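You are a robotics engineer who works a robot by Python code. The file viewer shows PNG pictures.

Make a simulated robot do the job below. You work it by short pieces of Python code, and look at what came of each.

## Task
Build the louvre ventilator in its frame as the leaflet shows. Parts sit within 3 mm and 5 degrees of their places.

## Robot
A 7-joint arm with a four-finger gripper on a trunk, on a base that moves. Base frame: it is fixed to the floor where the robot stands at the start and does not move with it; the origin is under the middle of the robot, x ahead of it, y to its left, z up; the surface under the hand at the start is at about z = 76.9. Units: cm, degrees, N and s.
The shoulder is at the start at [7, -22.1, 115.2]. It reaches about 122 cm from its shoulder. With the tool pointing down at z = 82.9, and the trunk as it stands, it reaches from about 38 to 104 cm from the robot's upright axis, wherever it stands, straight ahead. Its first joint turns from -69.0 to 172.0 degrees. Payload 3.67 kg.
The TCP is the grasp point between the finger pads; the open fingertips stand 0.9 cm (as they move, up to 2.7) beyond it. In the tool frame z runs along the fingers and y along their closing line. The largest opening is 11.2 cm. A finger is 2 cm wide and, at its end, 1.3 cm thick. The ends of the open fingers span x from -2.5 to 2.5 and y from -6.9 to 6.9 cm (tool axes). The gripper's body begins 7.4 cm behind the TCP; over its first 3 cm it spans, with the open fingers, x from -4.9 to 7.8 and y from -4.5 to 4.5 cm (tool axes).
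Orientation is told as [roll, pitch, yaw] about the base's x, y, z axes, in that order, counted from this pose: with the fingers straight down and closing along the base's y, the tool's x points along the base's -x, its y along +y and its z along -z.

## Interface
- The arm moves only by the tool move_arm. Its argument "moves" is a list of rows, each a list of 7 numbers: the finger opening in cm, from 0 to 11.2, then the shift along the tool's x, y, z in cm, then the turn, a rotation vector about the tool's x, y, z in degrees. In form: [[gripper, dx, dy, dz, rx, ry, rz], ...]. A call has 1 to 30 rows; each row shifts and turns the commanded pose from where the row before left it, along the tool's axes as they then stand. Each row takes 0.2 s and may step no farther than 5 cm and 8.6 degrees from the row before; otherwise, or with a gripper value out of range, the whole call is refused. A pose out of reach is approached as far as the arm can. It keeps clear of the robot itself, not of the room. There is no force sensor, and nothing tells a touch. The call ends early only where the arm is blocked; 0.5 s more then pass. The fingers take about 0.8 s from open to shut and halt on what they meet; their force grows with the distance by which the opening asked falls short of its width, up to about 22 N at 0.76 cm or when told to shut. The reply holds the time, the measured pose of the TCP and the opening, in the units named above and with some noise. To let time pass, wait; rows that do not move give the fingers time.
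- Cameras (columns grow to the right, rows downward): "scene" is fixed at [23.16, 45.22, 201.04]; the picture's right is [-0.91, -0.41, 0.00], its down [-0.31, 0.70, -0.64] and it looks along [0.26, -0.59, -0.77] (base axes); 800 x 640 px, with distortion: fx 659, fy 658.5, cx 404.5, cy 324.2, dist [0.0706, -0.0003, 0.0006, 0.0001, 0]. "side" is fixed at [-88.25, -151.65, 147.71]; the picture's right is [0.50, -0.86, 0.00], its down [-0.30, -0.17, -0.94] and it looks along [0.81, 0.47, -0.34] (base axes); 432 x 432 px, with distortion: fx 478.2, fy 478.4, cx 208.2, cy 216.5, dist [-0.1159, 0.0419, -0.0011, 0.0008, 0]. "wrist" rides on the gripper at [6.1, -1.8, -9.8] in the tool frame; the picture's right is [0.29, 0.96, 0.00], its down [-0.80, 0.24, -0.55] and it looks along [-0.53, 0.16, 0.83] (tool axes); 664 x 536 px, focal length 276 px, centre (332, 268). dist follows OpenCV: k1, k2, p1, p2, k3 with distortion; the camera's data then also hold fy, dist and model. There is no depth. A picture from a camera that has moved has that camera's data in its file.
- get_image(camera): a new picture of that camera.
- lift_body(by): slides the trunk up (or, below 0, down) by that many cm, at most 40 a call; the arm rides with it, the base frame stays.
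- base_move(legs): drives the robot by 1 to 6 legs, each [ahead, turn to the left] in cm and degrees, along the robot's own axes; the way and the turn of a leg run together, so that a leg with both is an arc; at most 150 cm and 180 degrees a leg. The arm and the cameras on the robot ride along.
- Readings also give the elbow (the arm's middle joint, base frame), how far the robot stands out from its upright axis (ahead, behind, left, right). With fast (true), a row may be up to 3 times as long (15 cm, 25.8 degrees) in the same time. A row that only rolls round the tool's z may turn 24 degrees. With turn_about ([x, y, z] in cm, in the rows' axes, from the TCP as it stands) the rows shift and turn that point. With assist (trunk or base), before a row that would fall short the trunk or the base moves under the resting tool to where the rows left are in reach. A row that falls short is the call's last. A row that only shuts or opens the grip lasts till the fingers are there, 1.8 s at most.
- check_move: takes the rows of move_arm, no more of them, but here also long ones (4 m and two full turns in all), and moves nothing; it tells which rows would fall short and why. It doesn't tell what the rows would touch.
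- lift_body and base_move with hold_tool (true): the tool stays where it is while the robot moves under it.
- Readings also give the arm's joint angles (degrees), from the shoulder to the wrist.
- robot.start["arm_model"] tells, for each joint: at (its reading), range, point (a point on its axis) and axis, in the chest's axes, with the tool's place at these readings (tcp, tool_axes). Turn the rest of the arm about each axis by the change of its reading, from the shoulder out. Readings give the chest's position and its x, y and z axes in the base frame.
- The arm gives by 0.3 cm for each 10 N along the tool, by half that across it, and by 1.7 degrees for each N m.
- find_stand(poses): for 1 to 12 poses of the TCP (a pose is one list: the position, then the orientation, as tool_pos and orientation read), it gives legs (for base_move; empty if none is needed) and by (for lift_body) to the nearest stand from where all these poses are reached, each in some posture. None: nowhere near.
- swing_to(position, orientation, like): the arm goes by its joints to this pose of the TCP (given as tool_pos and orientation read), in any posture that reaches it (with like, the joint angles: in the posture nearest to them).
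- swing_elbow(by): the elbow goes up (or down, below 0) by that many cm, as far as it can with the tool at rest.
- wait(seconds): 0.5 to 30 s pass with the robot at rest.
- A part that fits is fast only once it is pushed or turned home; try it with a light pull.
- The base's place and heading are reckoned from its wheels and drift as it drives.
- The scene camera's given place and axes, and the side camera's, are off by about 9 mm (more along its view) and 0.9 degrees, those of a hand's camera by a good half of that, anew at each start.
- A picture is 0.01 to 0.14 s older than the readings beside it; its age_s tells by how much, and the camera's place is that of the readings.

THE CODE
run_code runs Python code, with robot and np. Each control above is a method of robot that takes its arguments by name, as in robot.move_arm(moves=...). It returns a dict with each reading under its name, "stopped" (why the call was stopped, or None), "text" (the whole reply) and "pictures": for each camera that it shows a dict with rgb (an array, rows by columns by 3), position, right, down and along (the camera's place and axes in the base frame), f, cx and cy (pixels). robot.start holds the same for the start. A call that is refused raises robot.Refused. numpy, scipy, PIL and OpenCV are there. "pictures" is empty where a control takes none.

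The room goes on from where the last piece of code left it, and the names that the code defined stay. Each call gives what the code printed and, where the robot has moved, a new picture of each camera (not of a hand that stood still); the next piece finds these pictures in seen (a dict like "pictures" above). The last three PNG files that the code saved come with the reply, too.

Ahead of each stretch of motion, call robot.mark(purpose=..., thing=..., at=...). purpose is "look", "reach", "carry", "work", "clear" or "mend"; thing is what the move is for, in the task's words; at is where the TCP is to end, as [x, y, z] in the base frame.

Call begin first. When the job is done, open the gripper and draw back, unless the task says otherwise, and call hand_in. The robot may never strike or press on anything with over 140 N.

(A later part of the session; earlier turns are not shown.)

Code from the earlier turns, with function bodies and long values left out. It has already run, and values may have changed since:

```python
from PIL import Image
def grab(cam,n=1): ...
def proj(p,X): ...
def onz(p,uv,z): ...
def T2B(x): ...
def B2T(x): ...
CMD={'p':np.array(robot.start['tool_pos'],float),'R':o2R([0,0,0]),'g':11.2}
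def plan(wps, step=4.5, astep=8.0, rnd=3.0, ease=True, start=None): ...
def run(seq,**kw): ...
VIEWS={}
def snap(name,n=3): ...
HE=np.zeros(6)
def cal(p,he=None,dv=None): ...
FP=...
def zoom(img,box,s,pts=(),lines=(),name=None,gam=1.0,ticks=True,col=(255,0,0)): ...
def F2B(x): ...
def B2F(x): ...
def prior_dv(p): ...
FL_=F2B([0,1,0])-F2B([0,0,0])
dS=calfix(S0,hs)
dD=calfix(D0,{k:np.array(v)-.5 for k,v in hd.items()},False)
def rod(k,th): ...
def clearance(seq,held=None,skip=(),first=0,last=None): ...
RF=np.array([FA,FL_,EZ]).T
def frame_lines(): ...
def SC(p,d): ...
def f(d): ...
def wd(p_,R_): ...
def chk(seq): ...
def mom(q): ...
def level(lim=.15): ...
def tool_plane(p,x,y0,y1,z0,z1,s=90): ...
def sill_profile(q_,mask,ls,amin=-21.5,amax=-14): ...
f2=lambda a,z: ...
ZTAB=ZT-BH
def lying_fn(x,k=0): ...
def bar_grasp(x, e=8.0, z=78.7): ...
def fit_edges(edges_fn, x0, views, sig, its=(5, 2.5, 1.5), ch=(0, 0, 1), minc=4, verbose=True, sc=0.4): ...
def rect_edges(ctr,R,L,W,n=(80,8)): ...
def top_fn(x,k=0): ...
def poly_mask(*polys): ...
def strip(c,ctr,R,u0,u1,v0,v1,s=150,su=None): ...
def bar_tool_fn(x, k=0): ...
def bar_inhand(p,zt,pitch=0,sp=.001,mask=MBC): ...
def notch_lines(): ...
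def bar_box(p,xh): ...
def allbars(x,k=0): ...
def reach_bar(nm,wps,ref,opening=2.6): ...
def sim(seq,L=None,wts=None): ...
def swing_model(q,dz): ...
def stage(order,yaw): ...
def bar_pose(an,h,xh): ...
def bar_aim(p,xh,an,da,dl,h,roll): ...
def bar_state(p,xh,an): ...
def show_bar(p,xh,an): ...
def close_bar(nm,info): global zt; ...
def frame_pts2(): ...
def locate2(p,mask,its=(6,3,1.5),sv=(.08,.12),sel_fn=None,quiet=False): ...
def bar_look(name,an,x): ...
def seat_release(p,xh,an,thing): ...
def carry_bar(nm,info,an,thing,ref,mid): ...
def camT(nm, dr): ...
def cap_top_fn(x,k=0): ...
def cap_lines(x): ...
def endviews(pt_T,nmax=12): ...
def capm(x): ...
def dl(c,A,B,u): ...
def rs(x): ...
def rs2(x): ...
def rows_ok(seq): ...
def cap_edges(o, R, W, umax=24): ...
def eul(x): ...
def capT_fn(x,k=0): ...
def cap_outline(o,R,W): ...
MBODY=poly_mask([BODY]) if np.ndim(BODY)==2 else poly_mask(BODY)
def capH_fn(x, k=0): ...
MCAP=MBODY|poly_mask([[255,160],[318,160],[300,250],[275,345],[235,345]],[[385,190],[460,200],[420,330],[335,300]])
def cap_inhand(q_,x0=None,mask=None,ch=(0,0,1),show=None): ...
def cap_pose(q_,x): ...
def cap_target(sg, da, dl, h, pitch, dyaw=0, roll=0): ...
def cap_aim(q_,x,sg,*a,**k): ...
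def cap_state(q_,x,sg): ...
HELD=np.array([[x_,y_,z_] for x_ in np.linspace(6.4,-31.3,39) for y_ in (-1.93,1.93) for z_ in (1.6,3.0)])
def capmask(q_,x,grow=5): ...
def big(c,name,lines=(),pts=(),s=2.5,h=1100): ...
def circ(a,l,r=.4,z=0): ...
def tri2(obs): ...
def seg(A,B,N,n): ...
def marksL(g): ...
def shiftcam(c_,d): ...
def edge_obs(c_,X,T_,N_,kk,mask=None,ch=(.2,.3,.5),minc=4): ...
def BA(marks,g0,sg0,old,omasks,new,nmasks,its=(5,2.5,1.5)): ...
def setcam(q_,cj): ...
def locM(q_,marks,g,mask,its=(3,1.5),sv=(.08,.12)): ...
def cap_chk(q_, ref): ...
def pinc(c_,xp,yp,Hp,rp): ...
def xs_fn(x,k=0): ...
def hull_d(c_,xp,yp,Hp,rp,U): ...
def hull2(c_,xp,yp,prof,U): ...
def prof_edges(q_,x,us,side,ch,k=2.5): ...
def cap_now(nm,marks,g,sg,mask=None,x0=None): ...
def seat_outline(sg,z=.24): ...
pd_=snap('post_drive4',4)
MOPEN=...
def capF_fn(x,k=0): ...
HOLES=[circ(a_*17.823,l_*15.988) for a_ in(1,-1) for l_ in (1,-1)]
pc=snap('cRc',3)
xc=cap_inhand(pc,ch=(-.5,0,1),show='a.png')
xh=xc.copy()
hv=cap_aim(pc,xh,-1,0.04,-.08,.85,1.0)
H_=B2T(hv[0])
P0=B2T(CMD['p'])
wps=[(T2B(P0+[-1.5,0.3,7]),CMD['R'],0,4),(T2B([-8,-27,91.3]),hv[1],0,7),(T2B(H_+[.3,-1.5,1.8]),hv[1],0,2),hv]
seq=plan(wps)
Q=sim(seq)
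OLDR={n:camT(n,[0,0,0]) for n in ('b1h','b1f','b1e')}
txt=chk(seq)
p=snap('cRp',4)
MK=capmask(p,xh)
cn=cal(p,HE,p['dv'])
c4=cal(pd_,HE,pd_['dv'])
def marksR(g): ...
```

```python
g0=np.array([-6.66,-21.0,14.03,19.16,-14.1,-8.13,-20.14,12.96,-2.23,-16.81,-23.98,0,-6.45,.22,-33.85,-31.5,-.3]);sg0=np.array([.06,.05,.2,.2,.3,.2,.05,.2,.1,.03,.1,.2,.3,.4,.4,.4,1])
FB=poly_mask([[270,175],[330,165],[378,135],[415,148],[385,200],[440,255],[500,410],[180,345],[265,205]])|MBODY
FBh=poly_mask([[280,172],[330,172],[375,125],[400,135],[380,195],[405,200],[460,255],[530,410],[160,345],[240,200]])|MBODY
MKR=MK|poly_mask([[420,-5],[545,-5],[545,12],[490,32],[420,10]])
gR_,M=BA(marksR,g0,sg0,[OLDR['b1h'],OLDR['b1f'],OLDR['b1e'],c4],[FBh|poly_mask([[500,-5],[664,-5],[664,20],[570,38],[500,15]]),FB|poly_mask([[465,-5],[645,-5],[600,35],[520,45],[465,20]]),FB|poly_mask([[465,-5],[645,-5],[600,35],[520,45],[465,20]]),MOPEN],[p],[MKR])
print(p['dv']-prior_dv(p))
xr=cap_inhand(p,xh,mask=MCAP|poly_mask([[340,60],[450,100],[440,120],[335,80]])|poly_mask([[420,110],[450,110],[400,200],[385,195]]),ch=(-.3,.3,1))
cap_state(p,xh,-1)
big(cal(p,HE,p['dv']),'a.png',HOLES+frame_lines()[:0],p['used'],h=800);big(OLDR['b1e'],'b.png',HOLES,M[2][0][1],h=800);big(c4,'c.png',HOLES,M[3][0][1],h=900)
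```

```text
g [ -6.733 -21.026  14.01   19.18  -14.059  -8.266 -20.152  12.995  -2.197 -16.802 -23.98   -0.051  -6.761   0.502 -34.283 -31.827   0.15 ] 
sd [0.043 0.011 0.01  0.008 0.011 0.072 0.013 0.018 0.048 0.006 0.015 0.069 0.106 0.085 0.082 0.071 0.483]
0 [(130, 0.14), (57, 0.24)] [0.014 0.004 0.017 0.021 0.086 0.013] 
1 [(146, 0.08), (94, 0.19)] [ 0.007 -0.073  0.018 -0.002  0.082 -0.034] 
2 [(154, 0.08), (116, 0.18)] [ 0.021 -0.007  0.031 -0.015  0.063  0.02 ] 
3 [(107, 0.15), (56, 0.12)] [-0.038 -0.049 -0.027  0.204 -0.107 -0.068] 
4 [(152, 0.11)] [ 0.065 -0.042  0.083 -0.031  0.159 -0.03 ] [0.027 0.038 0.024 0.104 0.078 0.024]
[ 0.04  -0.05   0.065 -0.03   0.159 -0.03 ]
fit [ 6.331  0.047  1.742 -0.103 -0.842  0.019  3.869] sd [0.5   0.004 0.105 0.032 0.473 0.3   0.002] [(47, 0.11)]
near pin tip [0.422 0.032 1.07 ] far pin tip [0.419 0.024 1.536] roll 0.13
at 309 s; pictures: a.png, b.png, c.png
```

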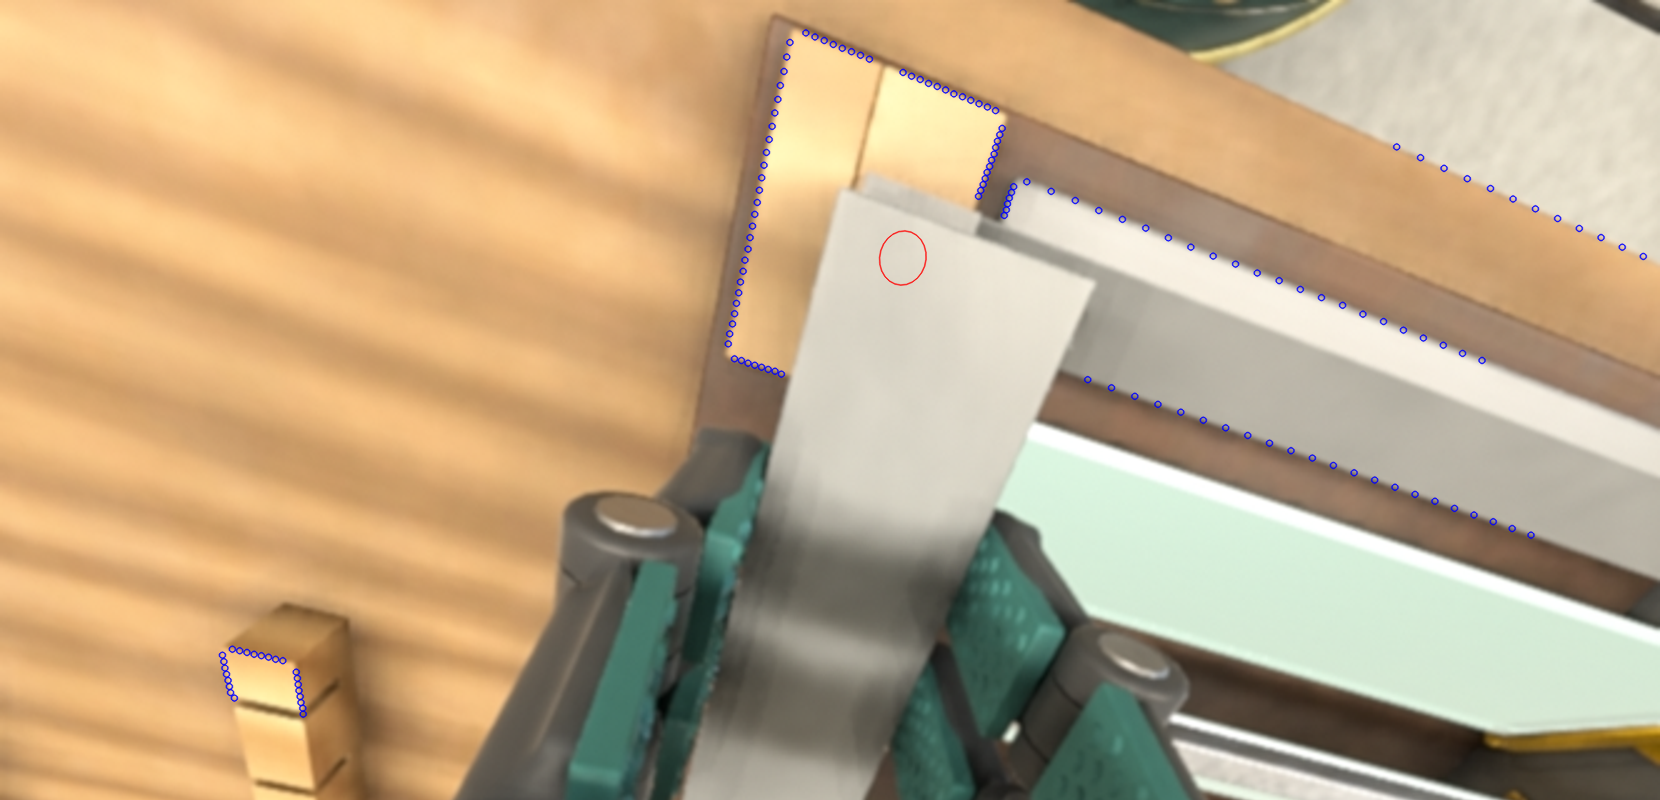

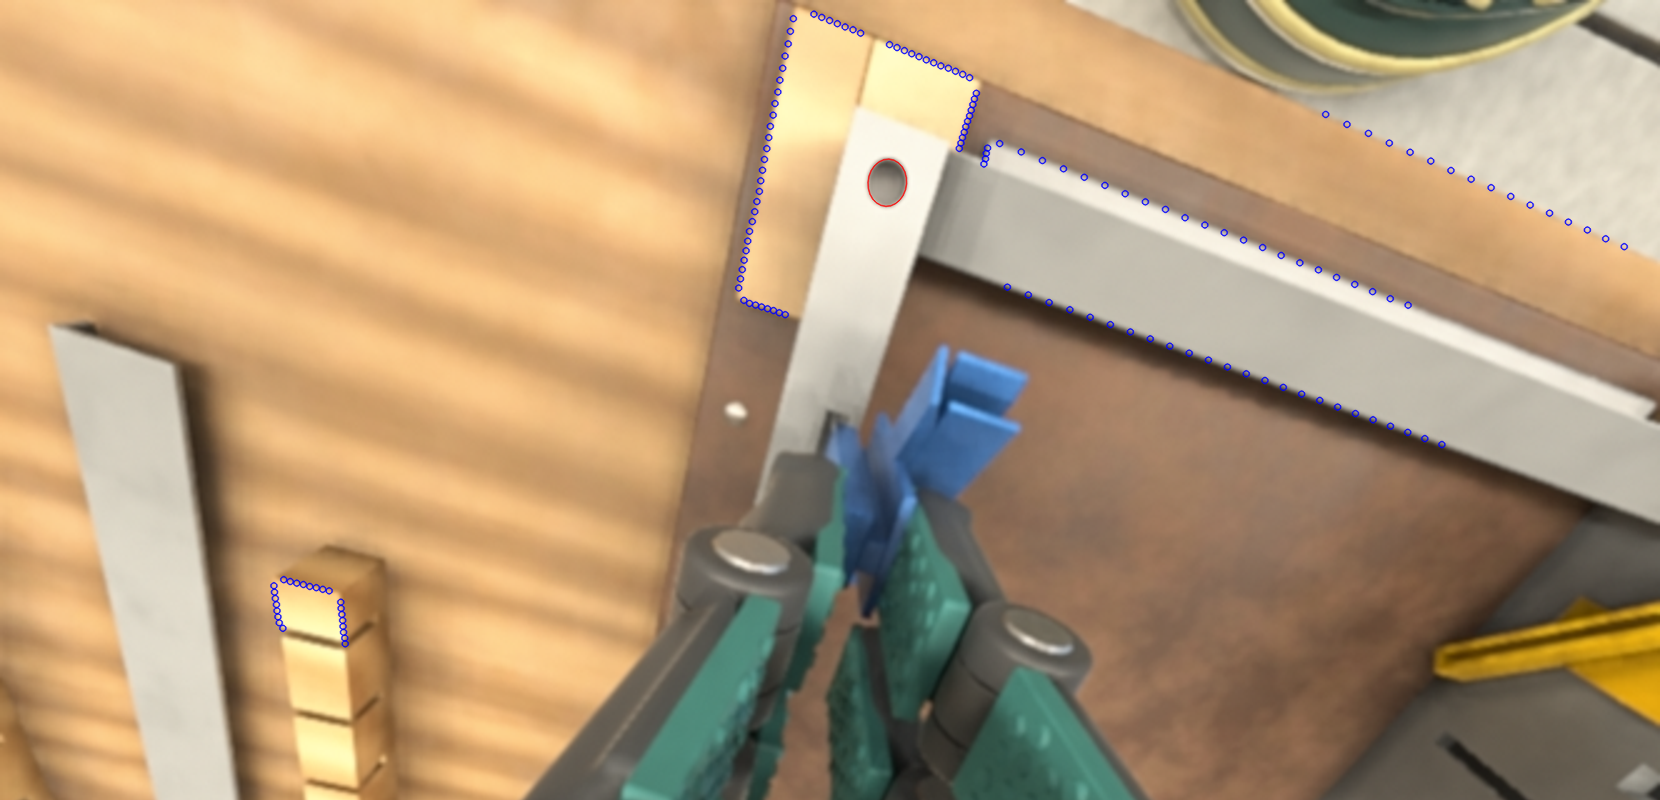

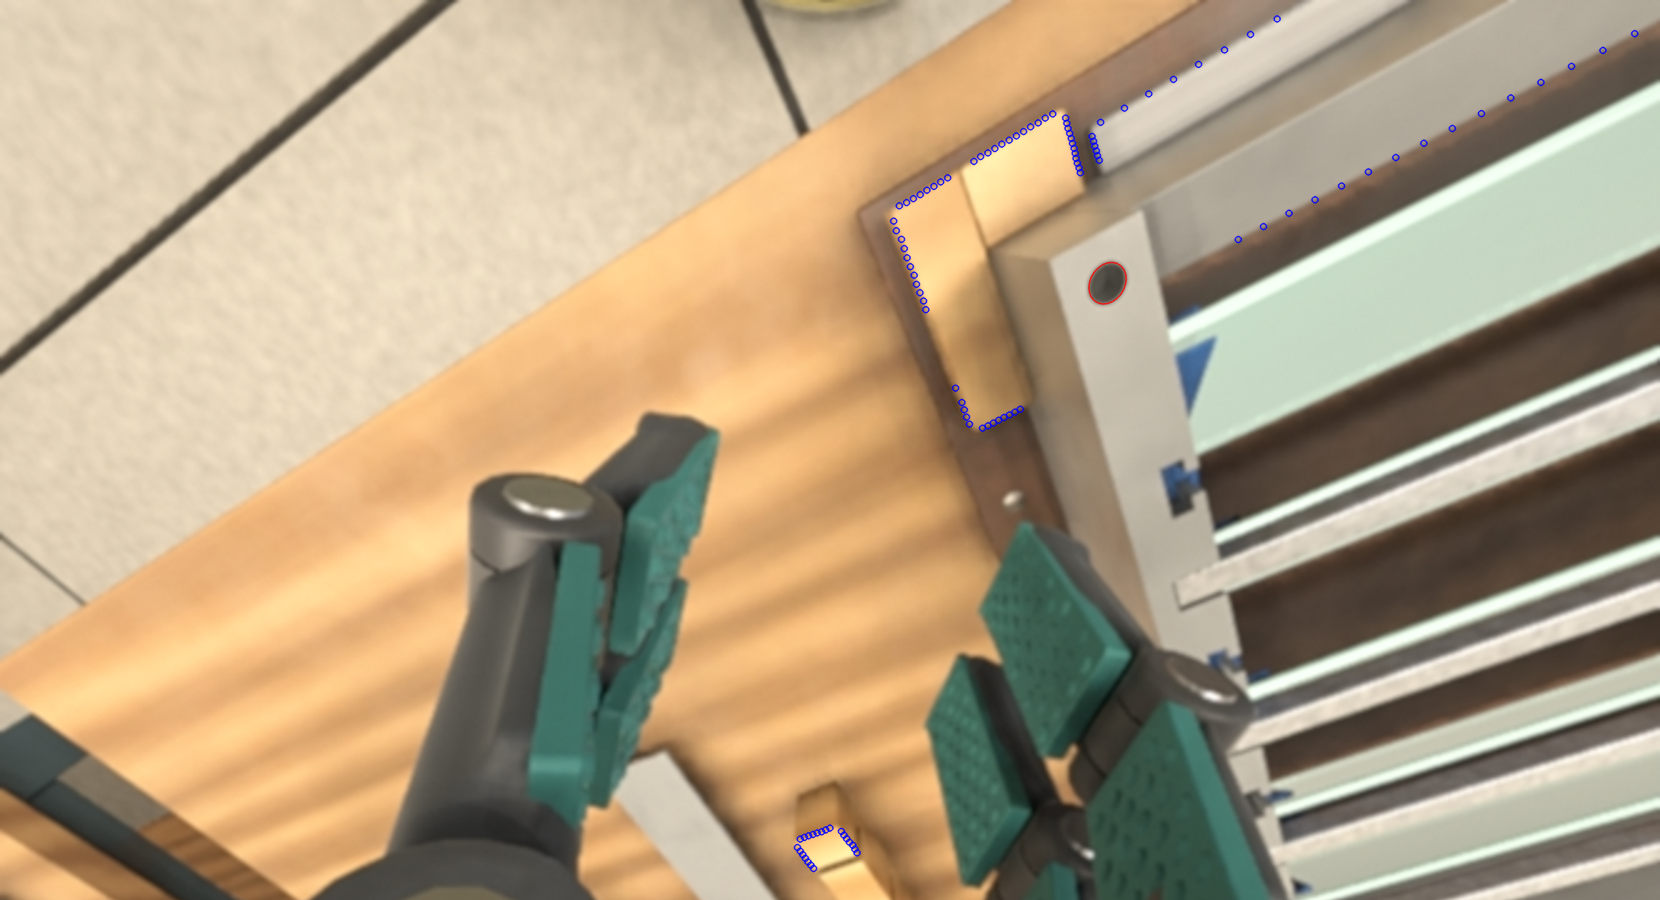

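```python
xh=np.array([6.332,0.04,1.71,-.07,-.58,.02,3.869])
run([cap_aim(p,xh,-1,0.03,-.10,.17,.6,0)])
p2=snap('cRp2',4);locM(p2,marksR,gR_,MKR);cap_state(p2,xh,-1)
```

```text
t 309.4 T [-12.082 -15.808  89.15 ] err [0.156 0.158 0.286] rot [ 0.289 -0.021 -0.959] g 3.79 q [121, -13, -13, 134, -53, 22, 68] chest 133.9 
locM 149 0.12 [0.143 0.052 0.059 0.02  0.124 0.063]
near pin tip [ 0.107 -0.016  0.109] far pin tip [ 0.103 -0.01   0.699] roll -0.2
at 309 s; pictures: scene, wrist, side
```

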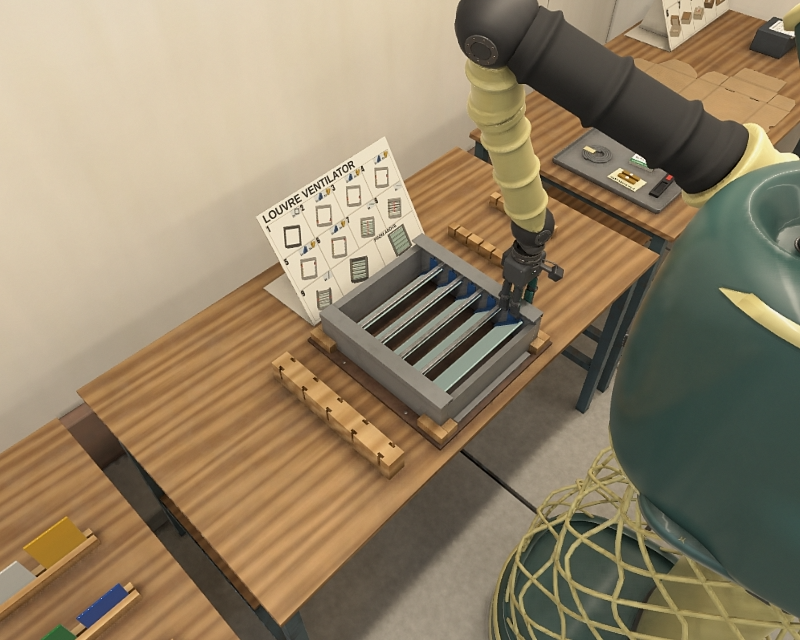

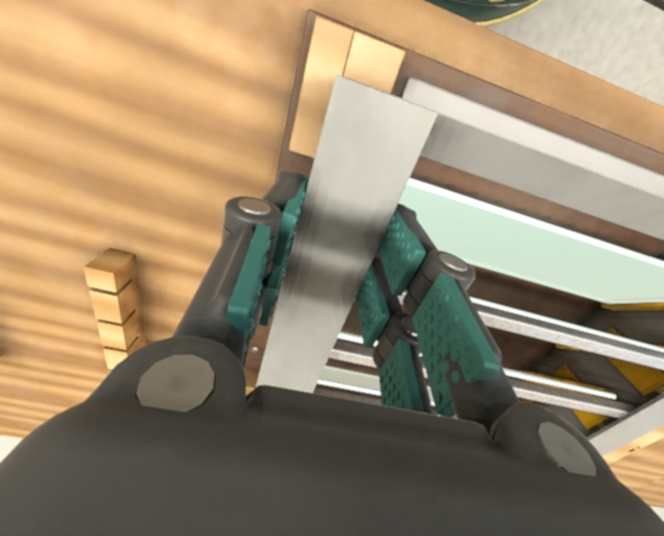

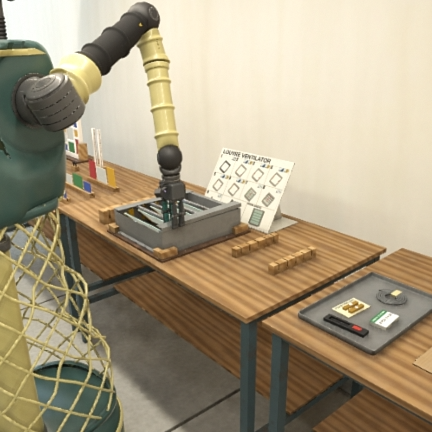

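```python
MCR=MCAP|poly_mask([[392,80],[450,100],[440,125],[390,105]])|poly_mask([[420,110],[450,110],[425,160],[405,150]])
x2=cap_inhand(p2,xh,mask=MCR,ch=(-.3,.3,1));xh[0]=x2[0];cap_state(p2,xh,-1)
run([cap_aim(p2,xh,-1,0.01,-.12,.05,.8,0),cap_aim(p2,xh,-1,0.01,-.12,-.3,.7,0)])
def cap_nowR(nm,x0):
    q_=snap(nm,4);locM(q_,marksR,gR_,MKR);x=cap_inhand(q_,x0,mask=MCR,ch=(-.3,.3,1));cap_state(q_,xh,-1);cap_state(q_,x,-1);return q_,x
p3,x3=cap_nowR('cRp3',xh)
```

```text
fit [ 6.31   0.048  1.738 -0.103 -0.784  0.032  3.869] sd [0.004 0.004 0.028 0.031 0.17  0.3   0.002] [(70, 0.07)]
near pin tip [ 0.13  -0.016  0.109] far pin tip [ 0.125 -0.01   0.699] roll -0.2
t 310.1 T [-12.234 -16.002  89.   ] err [0.109 0.081 0.566] rot [ 0.187  0.032 -0.951] g 3.79 q [120, -12, -12, 134, -51, 21, 64] chest 134.01 
locM 151 0.12 [ 0.115  0.044  0.052 -0.013  0.118 -0.025]
fit [ 6.295  0.038  1.643 -0.028 -0.025  0.023  3.869] sd [0.004 0.004 0.028 0.031 0.166 0.3   0.002] [(74, 0.1)]
near pin tip [-0.057 -0.203 -0.063] far pin tip [-0.06  -0.243  0.389] roll -0.2
near pin tip [-0.056 -0.204 -0.006] far pin tip [-0.056 -0.219  0.1  ] roll -0.2
at 310 s; pictures: scene, wrist, side
```

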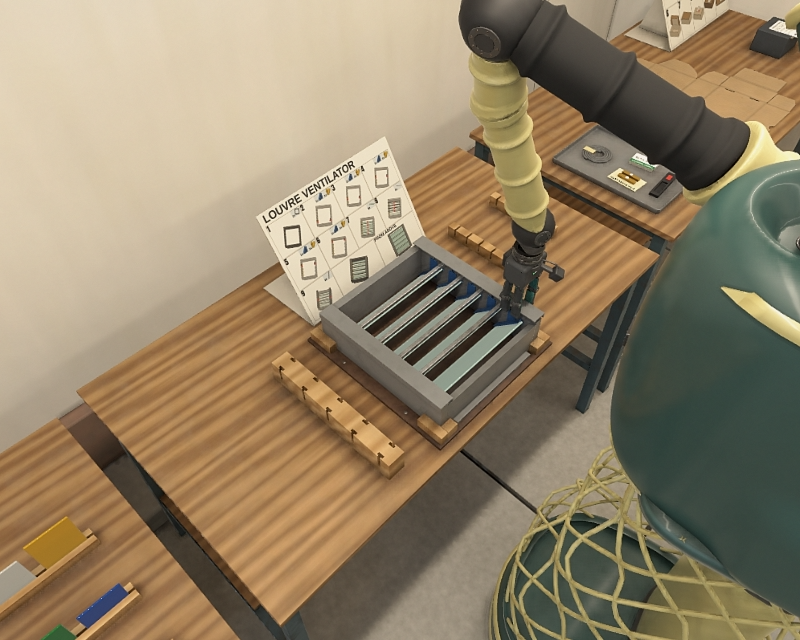

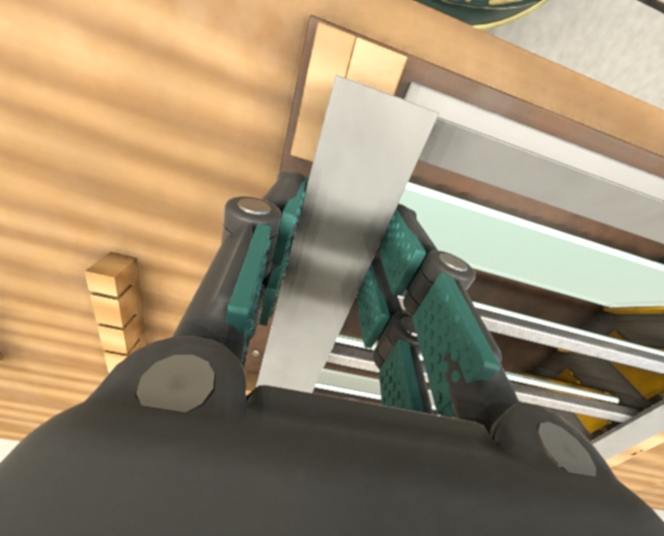

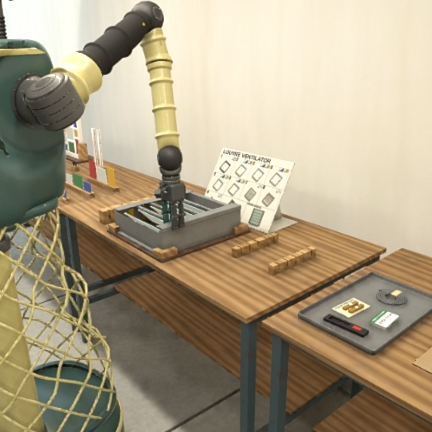

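```python
b0=CMD['p'].copy();Rb=CMD['R'].copy()
run([(b0+RF@[.05,.07,.05],Rb,0.),(b0+RF@[.12,.16,.0],Rb,0.)])
p4,x4r=cap_nowR('cRp4',x3)
```

```text
t 310.6 T [-12.223 -15.977  89.   ] err [ 0.002 -0.054  0.566] rot [-0.014  0.13  -0.955] g 3.79 q [120, -12, -12, 134, -51, 20, 64] chest 134.01 
locM 149 0.13 [0.076 0.065 0.106 0.009 0.136 0.044]
fit [ 6.291  0.036  1.614 -0.021  0.125  0.023  3.869] sd [0.003 0.004 0.029 0.03  0.169 0.3   0.002] [(74, 0.09)]
near pin tip [-0.037 -0.202 -0.083] far pin tip [-0.039 -0.192  0.318] roll -0.36
near pin tip [-0.036 -0.204  0.001] far pin tip [-0.036 -0.167 -0.038] roll -0.36
at 311 s; pictures: scene, wrist, side
```

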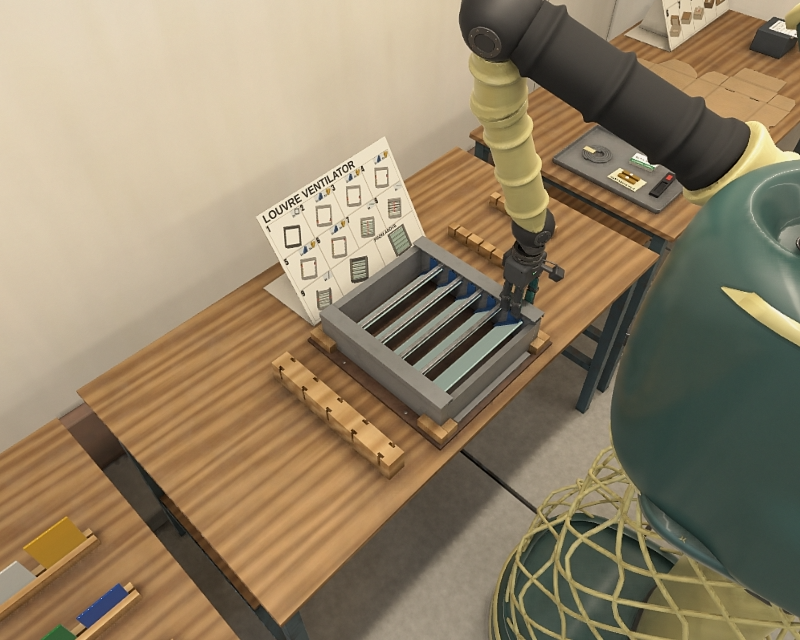

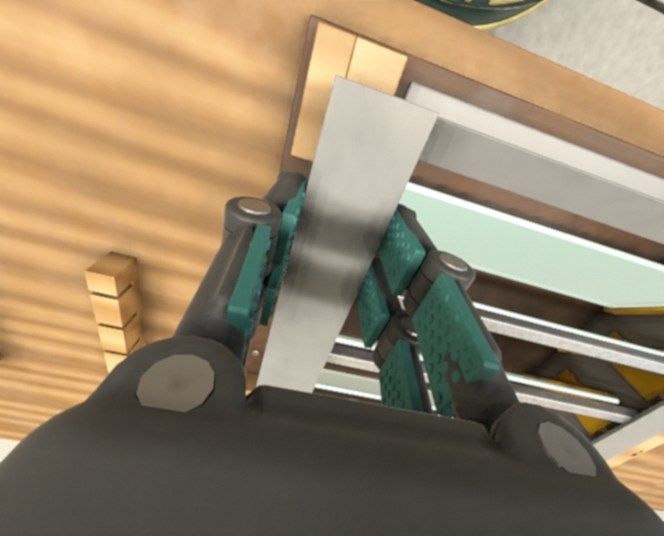

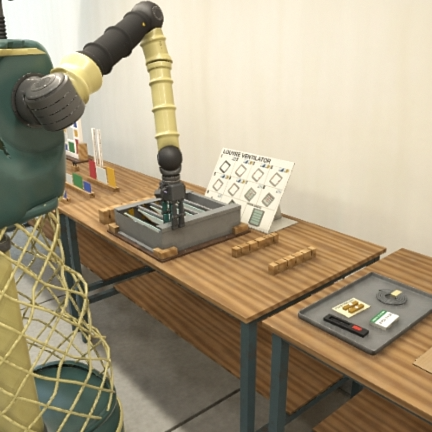

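```python
b0=CMD['p'].copy()
run([(b0+RF@[.02,.05,.17],Rb,0.),(b0+RF@[.03,.08,.1],Rb,0.)])
p5,x5r=cap_nowR('cRp5',x4r)
```

```text
t 311.2 T [-12.234 -15.8    88.89 ] err [-0.04   0.042  0.356] rot [ 0.187  0.032 -0.951] g 3.79 q [120, -12, -12, 134, -50, 21, 64] chest 133.99 
locM 149 0.12 [ 0.141 -0.03   0.05   0.003  0.162  0.044]
fit [ 6.292  0.035  1.605 -0.015  0.154  0.028  3.869] sd [0.003 0.004 0.028 0.03  0.171 0.3   0.002] [(72, 0.07)]
near pin tip [ 0.004 -0.048 -0.147] far pin tip [ 0.001 -0.051  0.303] roll -0.15
near pin tip [ 0.003 -0.052 -0.056] far pin tip [ 0.003 -0.021 -0.062] roll -0.14
at 311 s; pictures: scene, wrist, side
```

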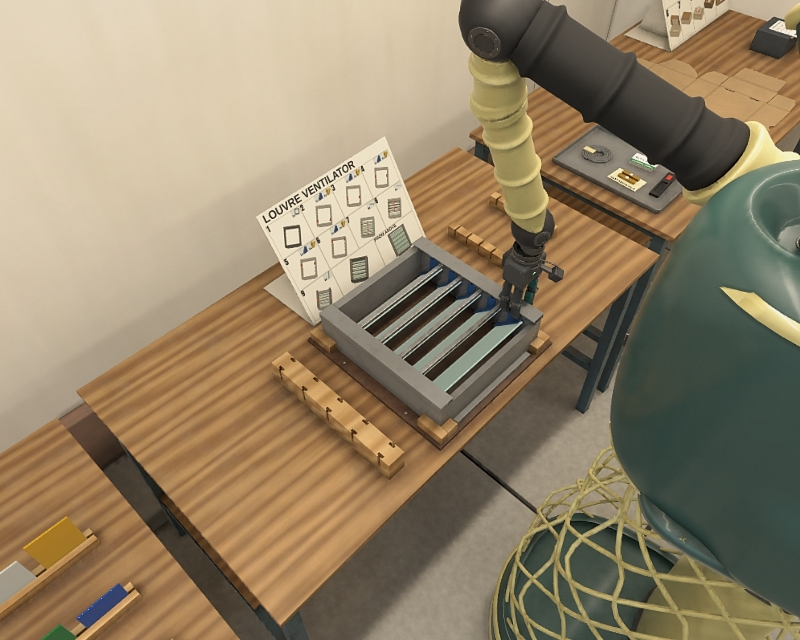

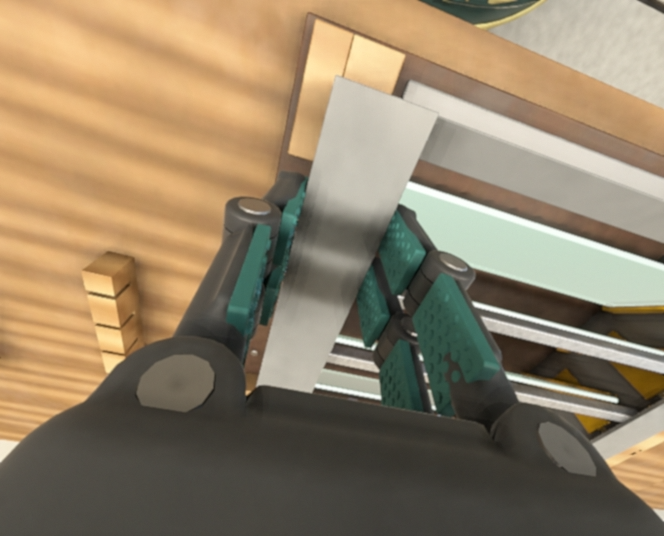

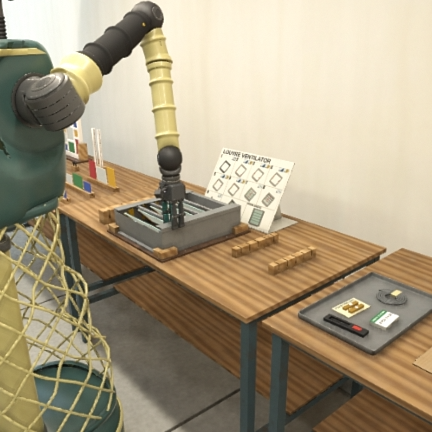

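```python
b0=CMD['p'].copy()
run([(b0+RF@[0,-.03,-.4],Rb,0.)])
p6,x6r=cap_nowR('cRp6',x5r)
```

```text
t 311.8 T [-12.176 -15.725  88.56 ] err [0.018 0.147 0.426] rot [ 0.286  0.133 -1.05 ] g 3.79 q [120, -12, -12, 133, -50, 21, 64] chest 134.05 
locM 152 0.12 [ 0.089 -0.046  0.024 -0.048  0.082 -0.002]
fit [ 6.295  0.038  1.602 -0.035  0.216  0.035  3.869] sd [0.003 0.004 0.028 0.031 0.167 0.3   0.002] [(75, 0.08)]
near pin tip [ 0.049  0.015 -0.567] far pin tip [ 0.046 -0.068 -0.087] roll -0.16
near pin tip [ 0.044  0.014 -0.474] far pin tip [ 0.044 -0.048 -0.489] roll -0.15
at 312 s; pictures: scene, wrist, side
```

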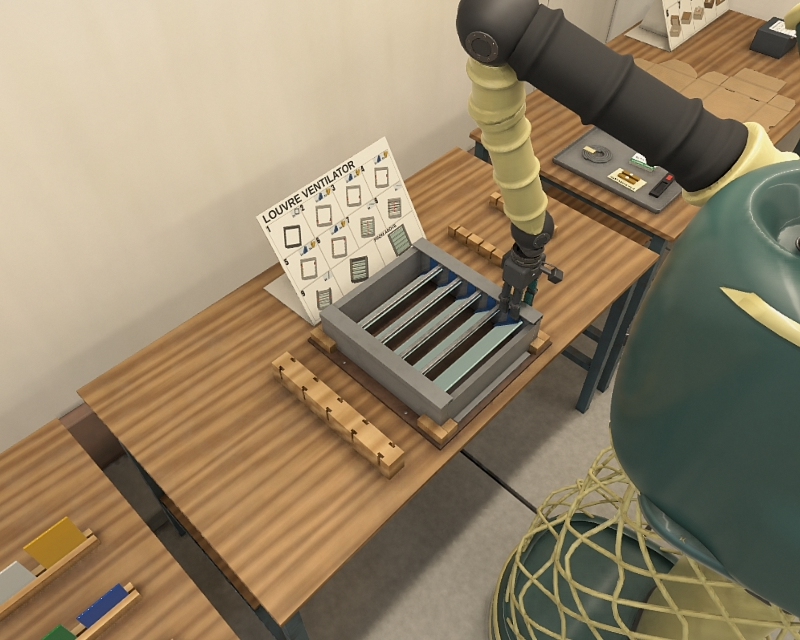

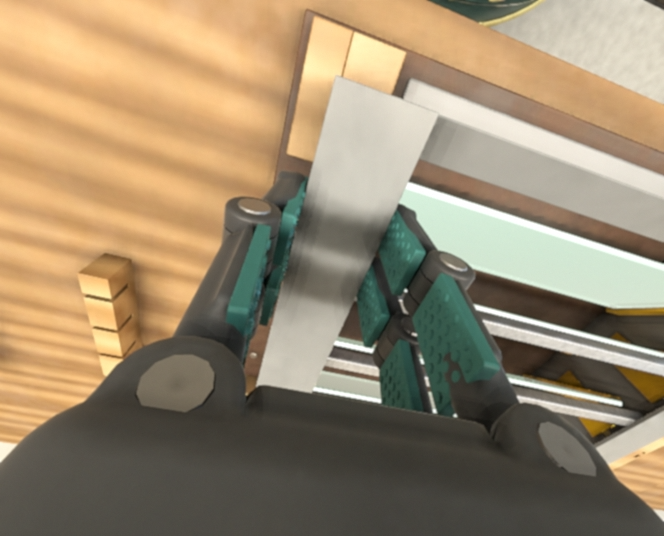

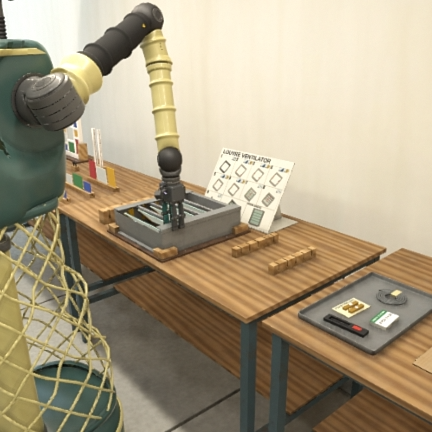

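```python
robot.mark(purpose='work',thing='right cover strip (cap)',at=list(F2B([-12.5,-15.48,1.8])))
b0=CMD['p'].copy();Rp=rod(FL_,np.radians(.35))@Rb
run([(b0+RF@[0,0,-.7],Rb,0.),(b0+RF@[0,0,-1.25],Rp,0.)])
p7,x7r=cap_nowR('cRp7',x6r)
S_=grab('scene',6);D_=grab('side',6);sc_=SC(S_,dS);sd_=SC(D_,dD)
zoom(S_['rgb'],(395,225,565,360),7,lines=[proj(sc_,seat_outline(-1))],name='b.png');zoom(D_['rgb'],(140,185,250,250),14,name='c.png');
```

```text
t 312.7 T [-12.104 -15.603  87.79 ] err [0.09  0.269 0.906] rot [ 0.289 -0.517 -0.95 ] g 3.79 q [119, -12, -12, 133, -49, 22, 64] chest 133.98 
locM 149 0.12 [ 0.052 -0.09   0.079 -0.173  0.002 -0.002]
fit [ 6.284  0.047  1.501 -0.11   0.481  0.04   3.869] sd [0.003 0.004 0.027 0.03  0.161 0.3   0.002] [(73, 0.08)]
near pin tip [ 0.075  0.006 -1.365] far pin tip [ 0.071 -0.002 -0.781] roll -0.28
near pin tip [ 0.072  0.014 -1.176] far pin tip [ 0.072 -0.022 -1.251] roll -0.25
at 313 s; pictures: scene, wrist, side, b.png, c.png
```

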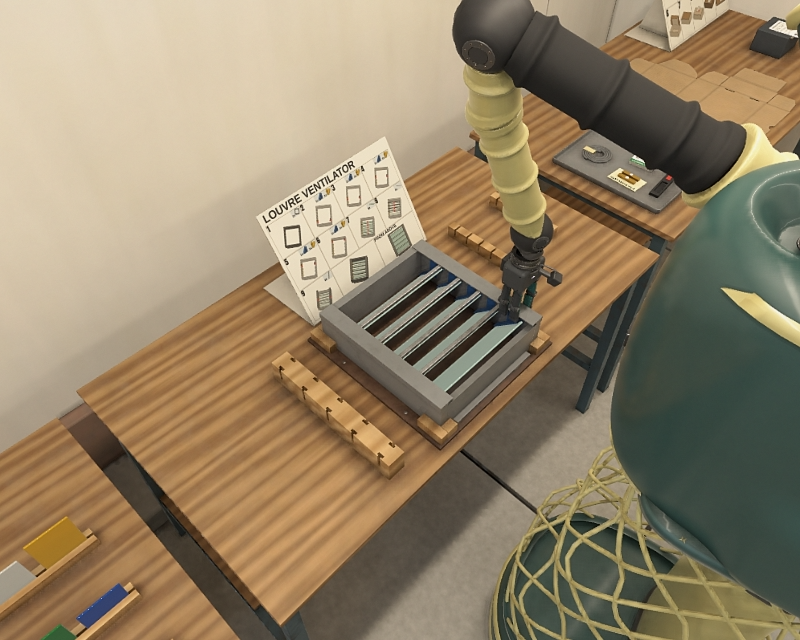

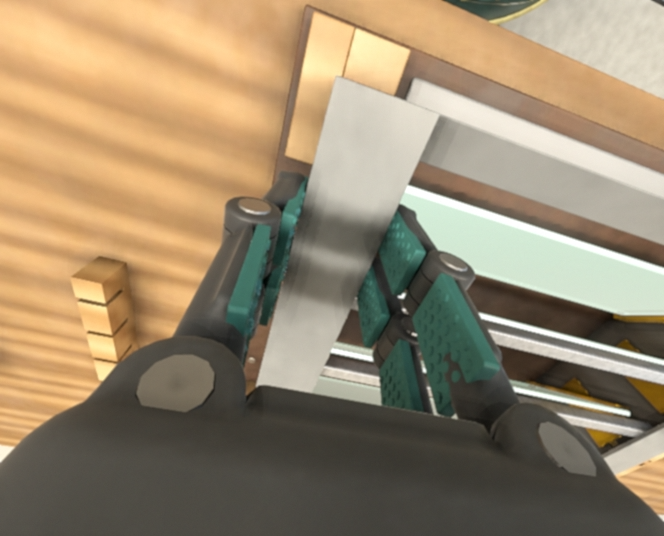

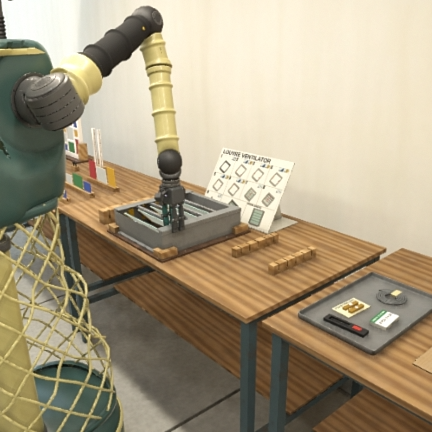

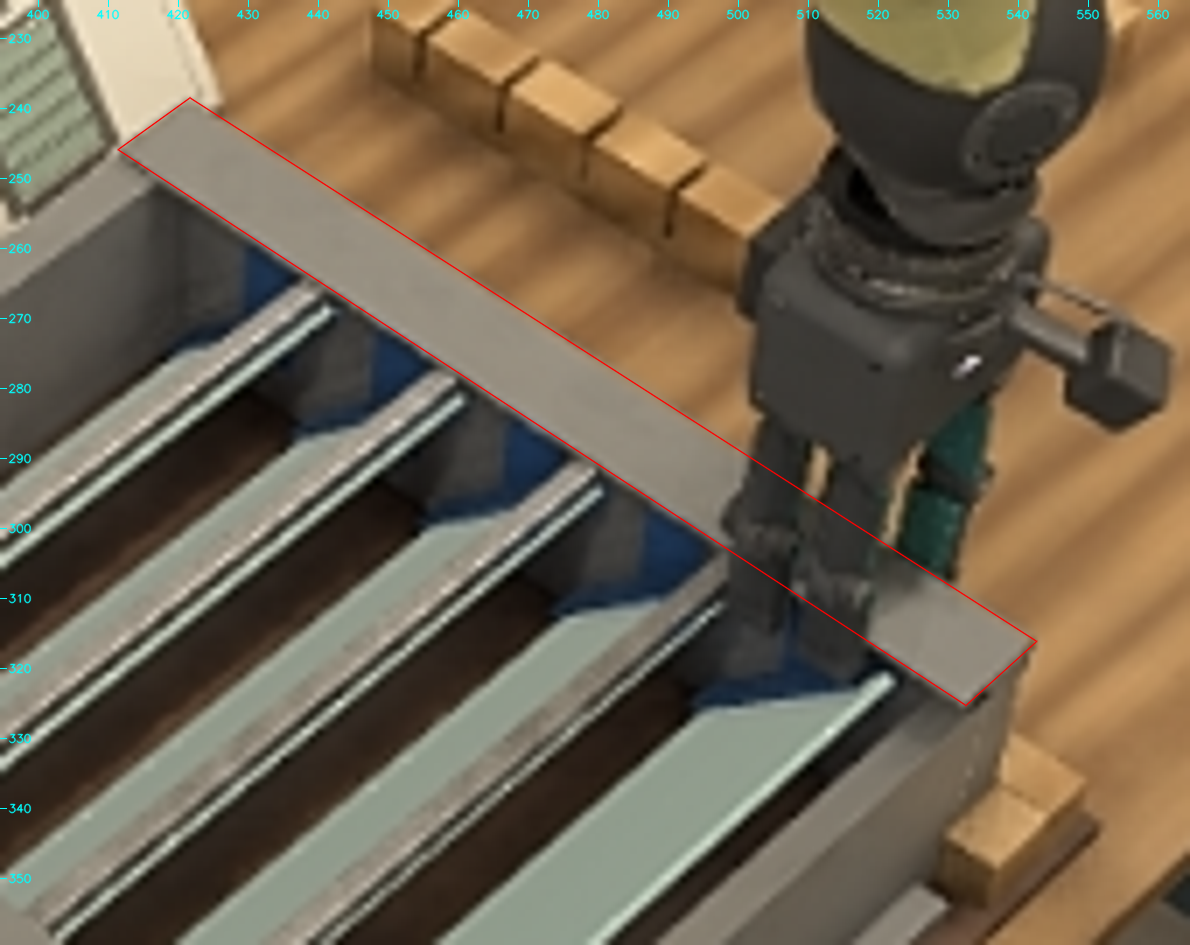

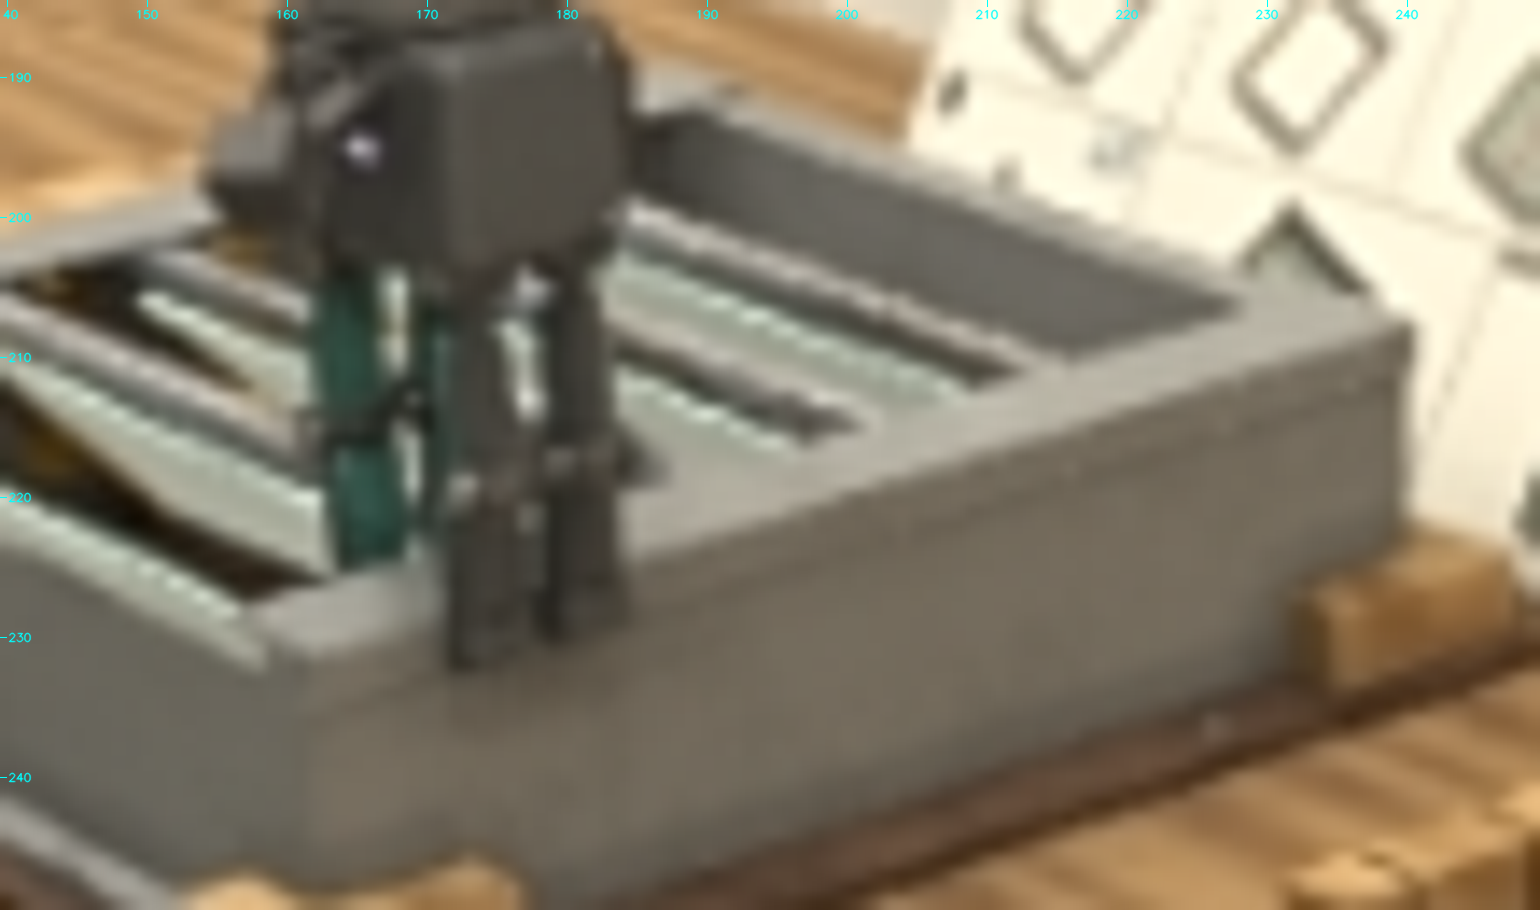

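```python
end=T2B([-11,-19,103])
robot.mark(purpose='clear',thing='right cover strip (cap)',at=list(end))
b0=CMD['p'].copy()
first=[(b0+[0,0,.3],Rp,4.9),(b0+[0,0,.55],Rp,5.2)]
seq=first+plan([(b0+[0,0,5.5],Rb,5.6,2),(end,Rb,9.)],start=dict(p=first[-1][0],R=Rp,g=5.2))
print([round(wd(s_[0],s_[1]),1) for s_ in seq]);txt=chk(seq);print(txt);assert 'every row' in txt
run(seq);level()
pf=snap('final',5);pf['dv']=prior_dv(pf)
S_=grab('scene',8);D_=grab('side',8);sc_=SC(S_,dS);sd_=SC(D_,dD)
zoom(S_['rgb'],(295,225,565,455),5.5,name='b.png');zoom(D_['rgb'],(100,175,255,265),10,name='c.png')
Image.fromarray(pf['rgb']).resize((1660,1340),Image.BICUBIC).save('a.png')
```

```text
[np.float64(46.9), np.float64(46.8), np.float64(45.6), np.float64(43.8), np.float64(42.7), np.float64(41.9), np.float64(41.7)]
every row is in reach
t 315.1 T [-11.061 -19.172 103.51 ] err [-0.061 -0.172  0.51 ] rot [ 0.39  -0.165 -0.848] g 8.98 q [144, 12, -6, 139, -64, -6, 64] chest 133.88 
pitch 0.02 roll 0.01 M [ 35. -29.] [-1.15, -26.07, 133.88] [-1.02, -25.89, -8.3]
at 315 s; pictures: scene, wrist, side, b.png, c.png, a.png
```

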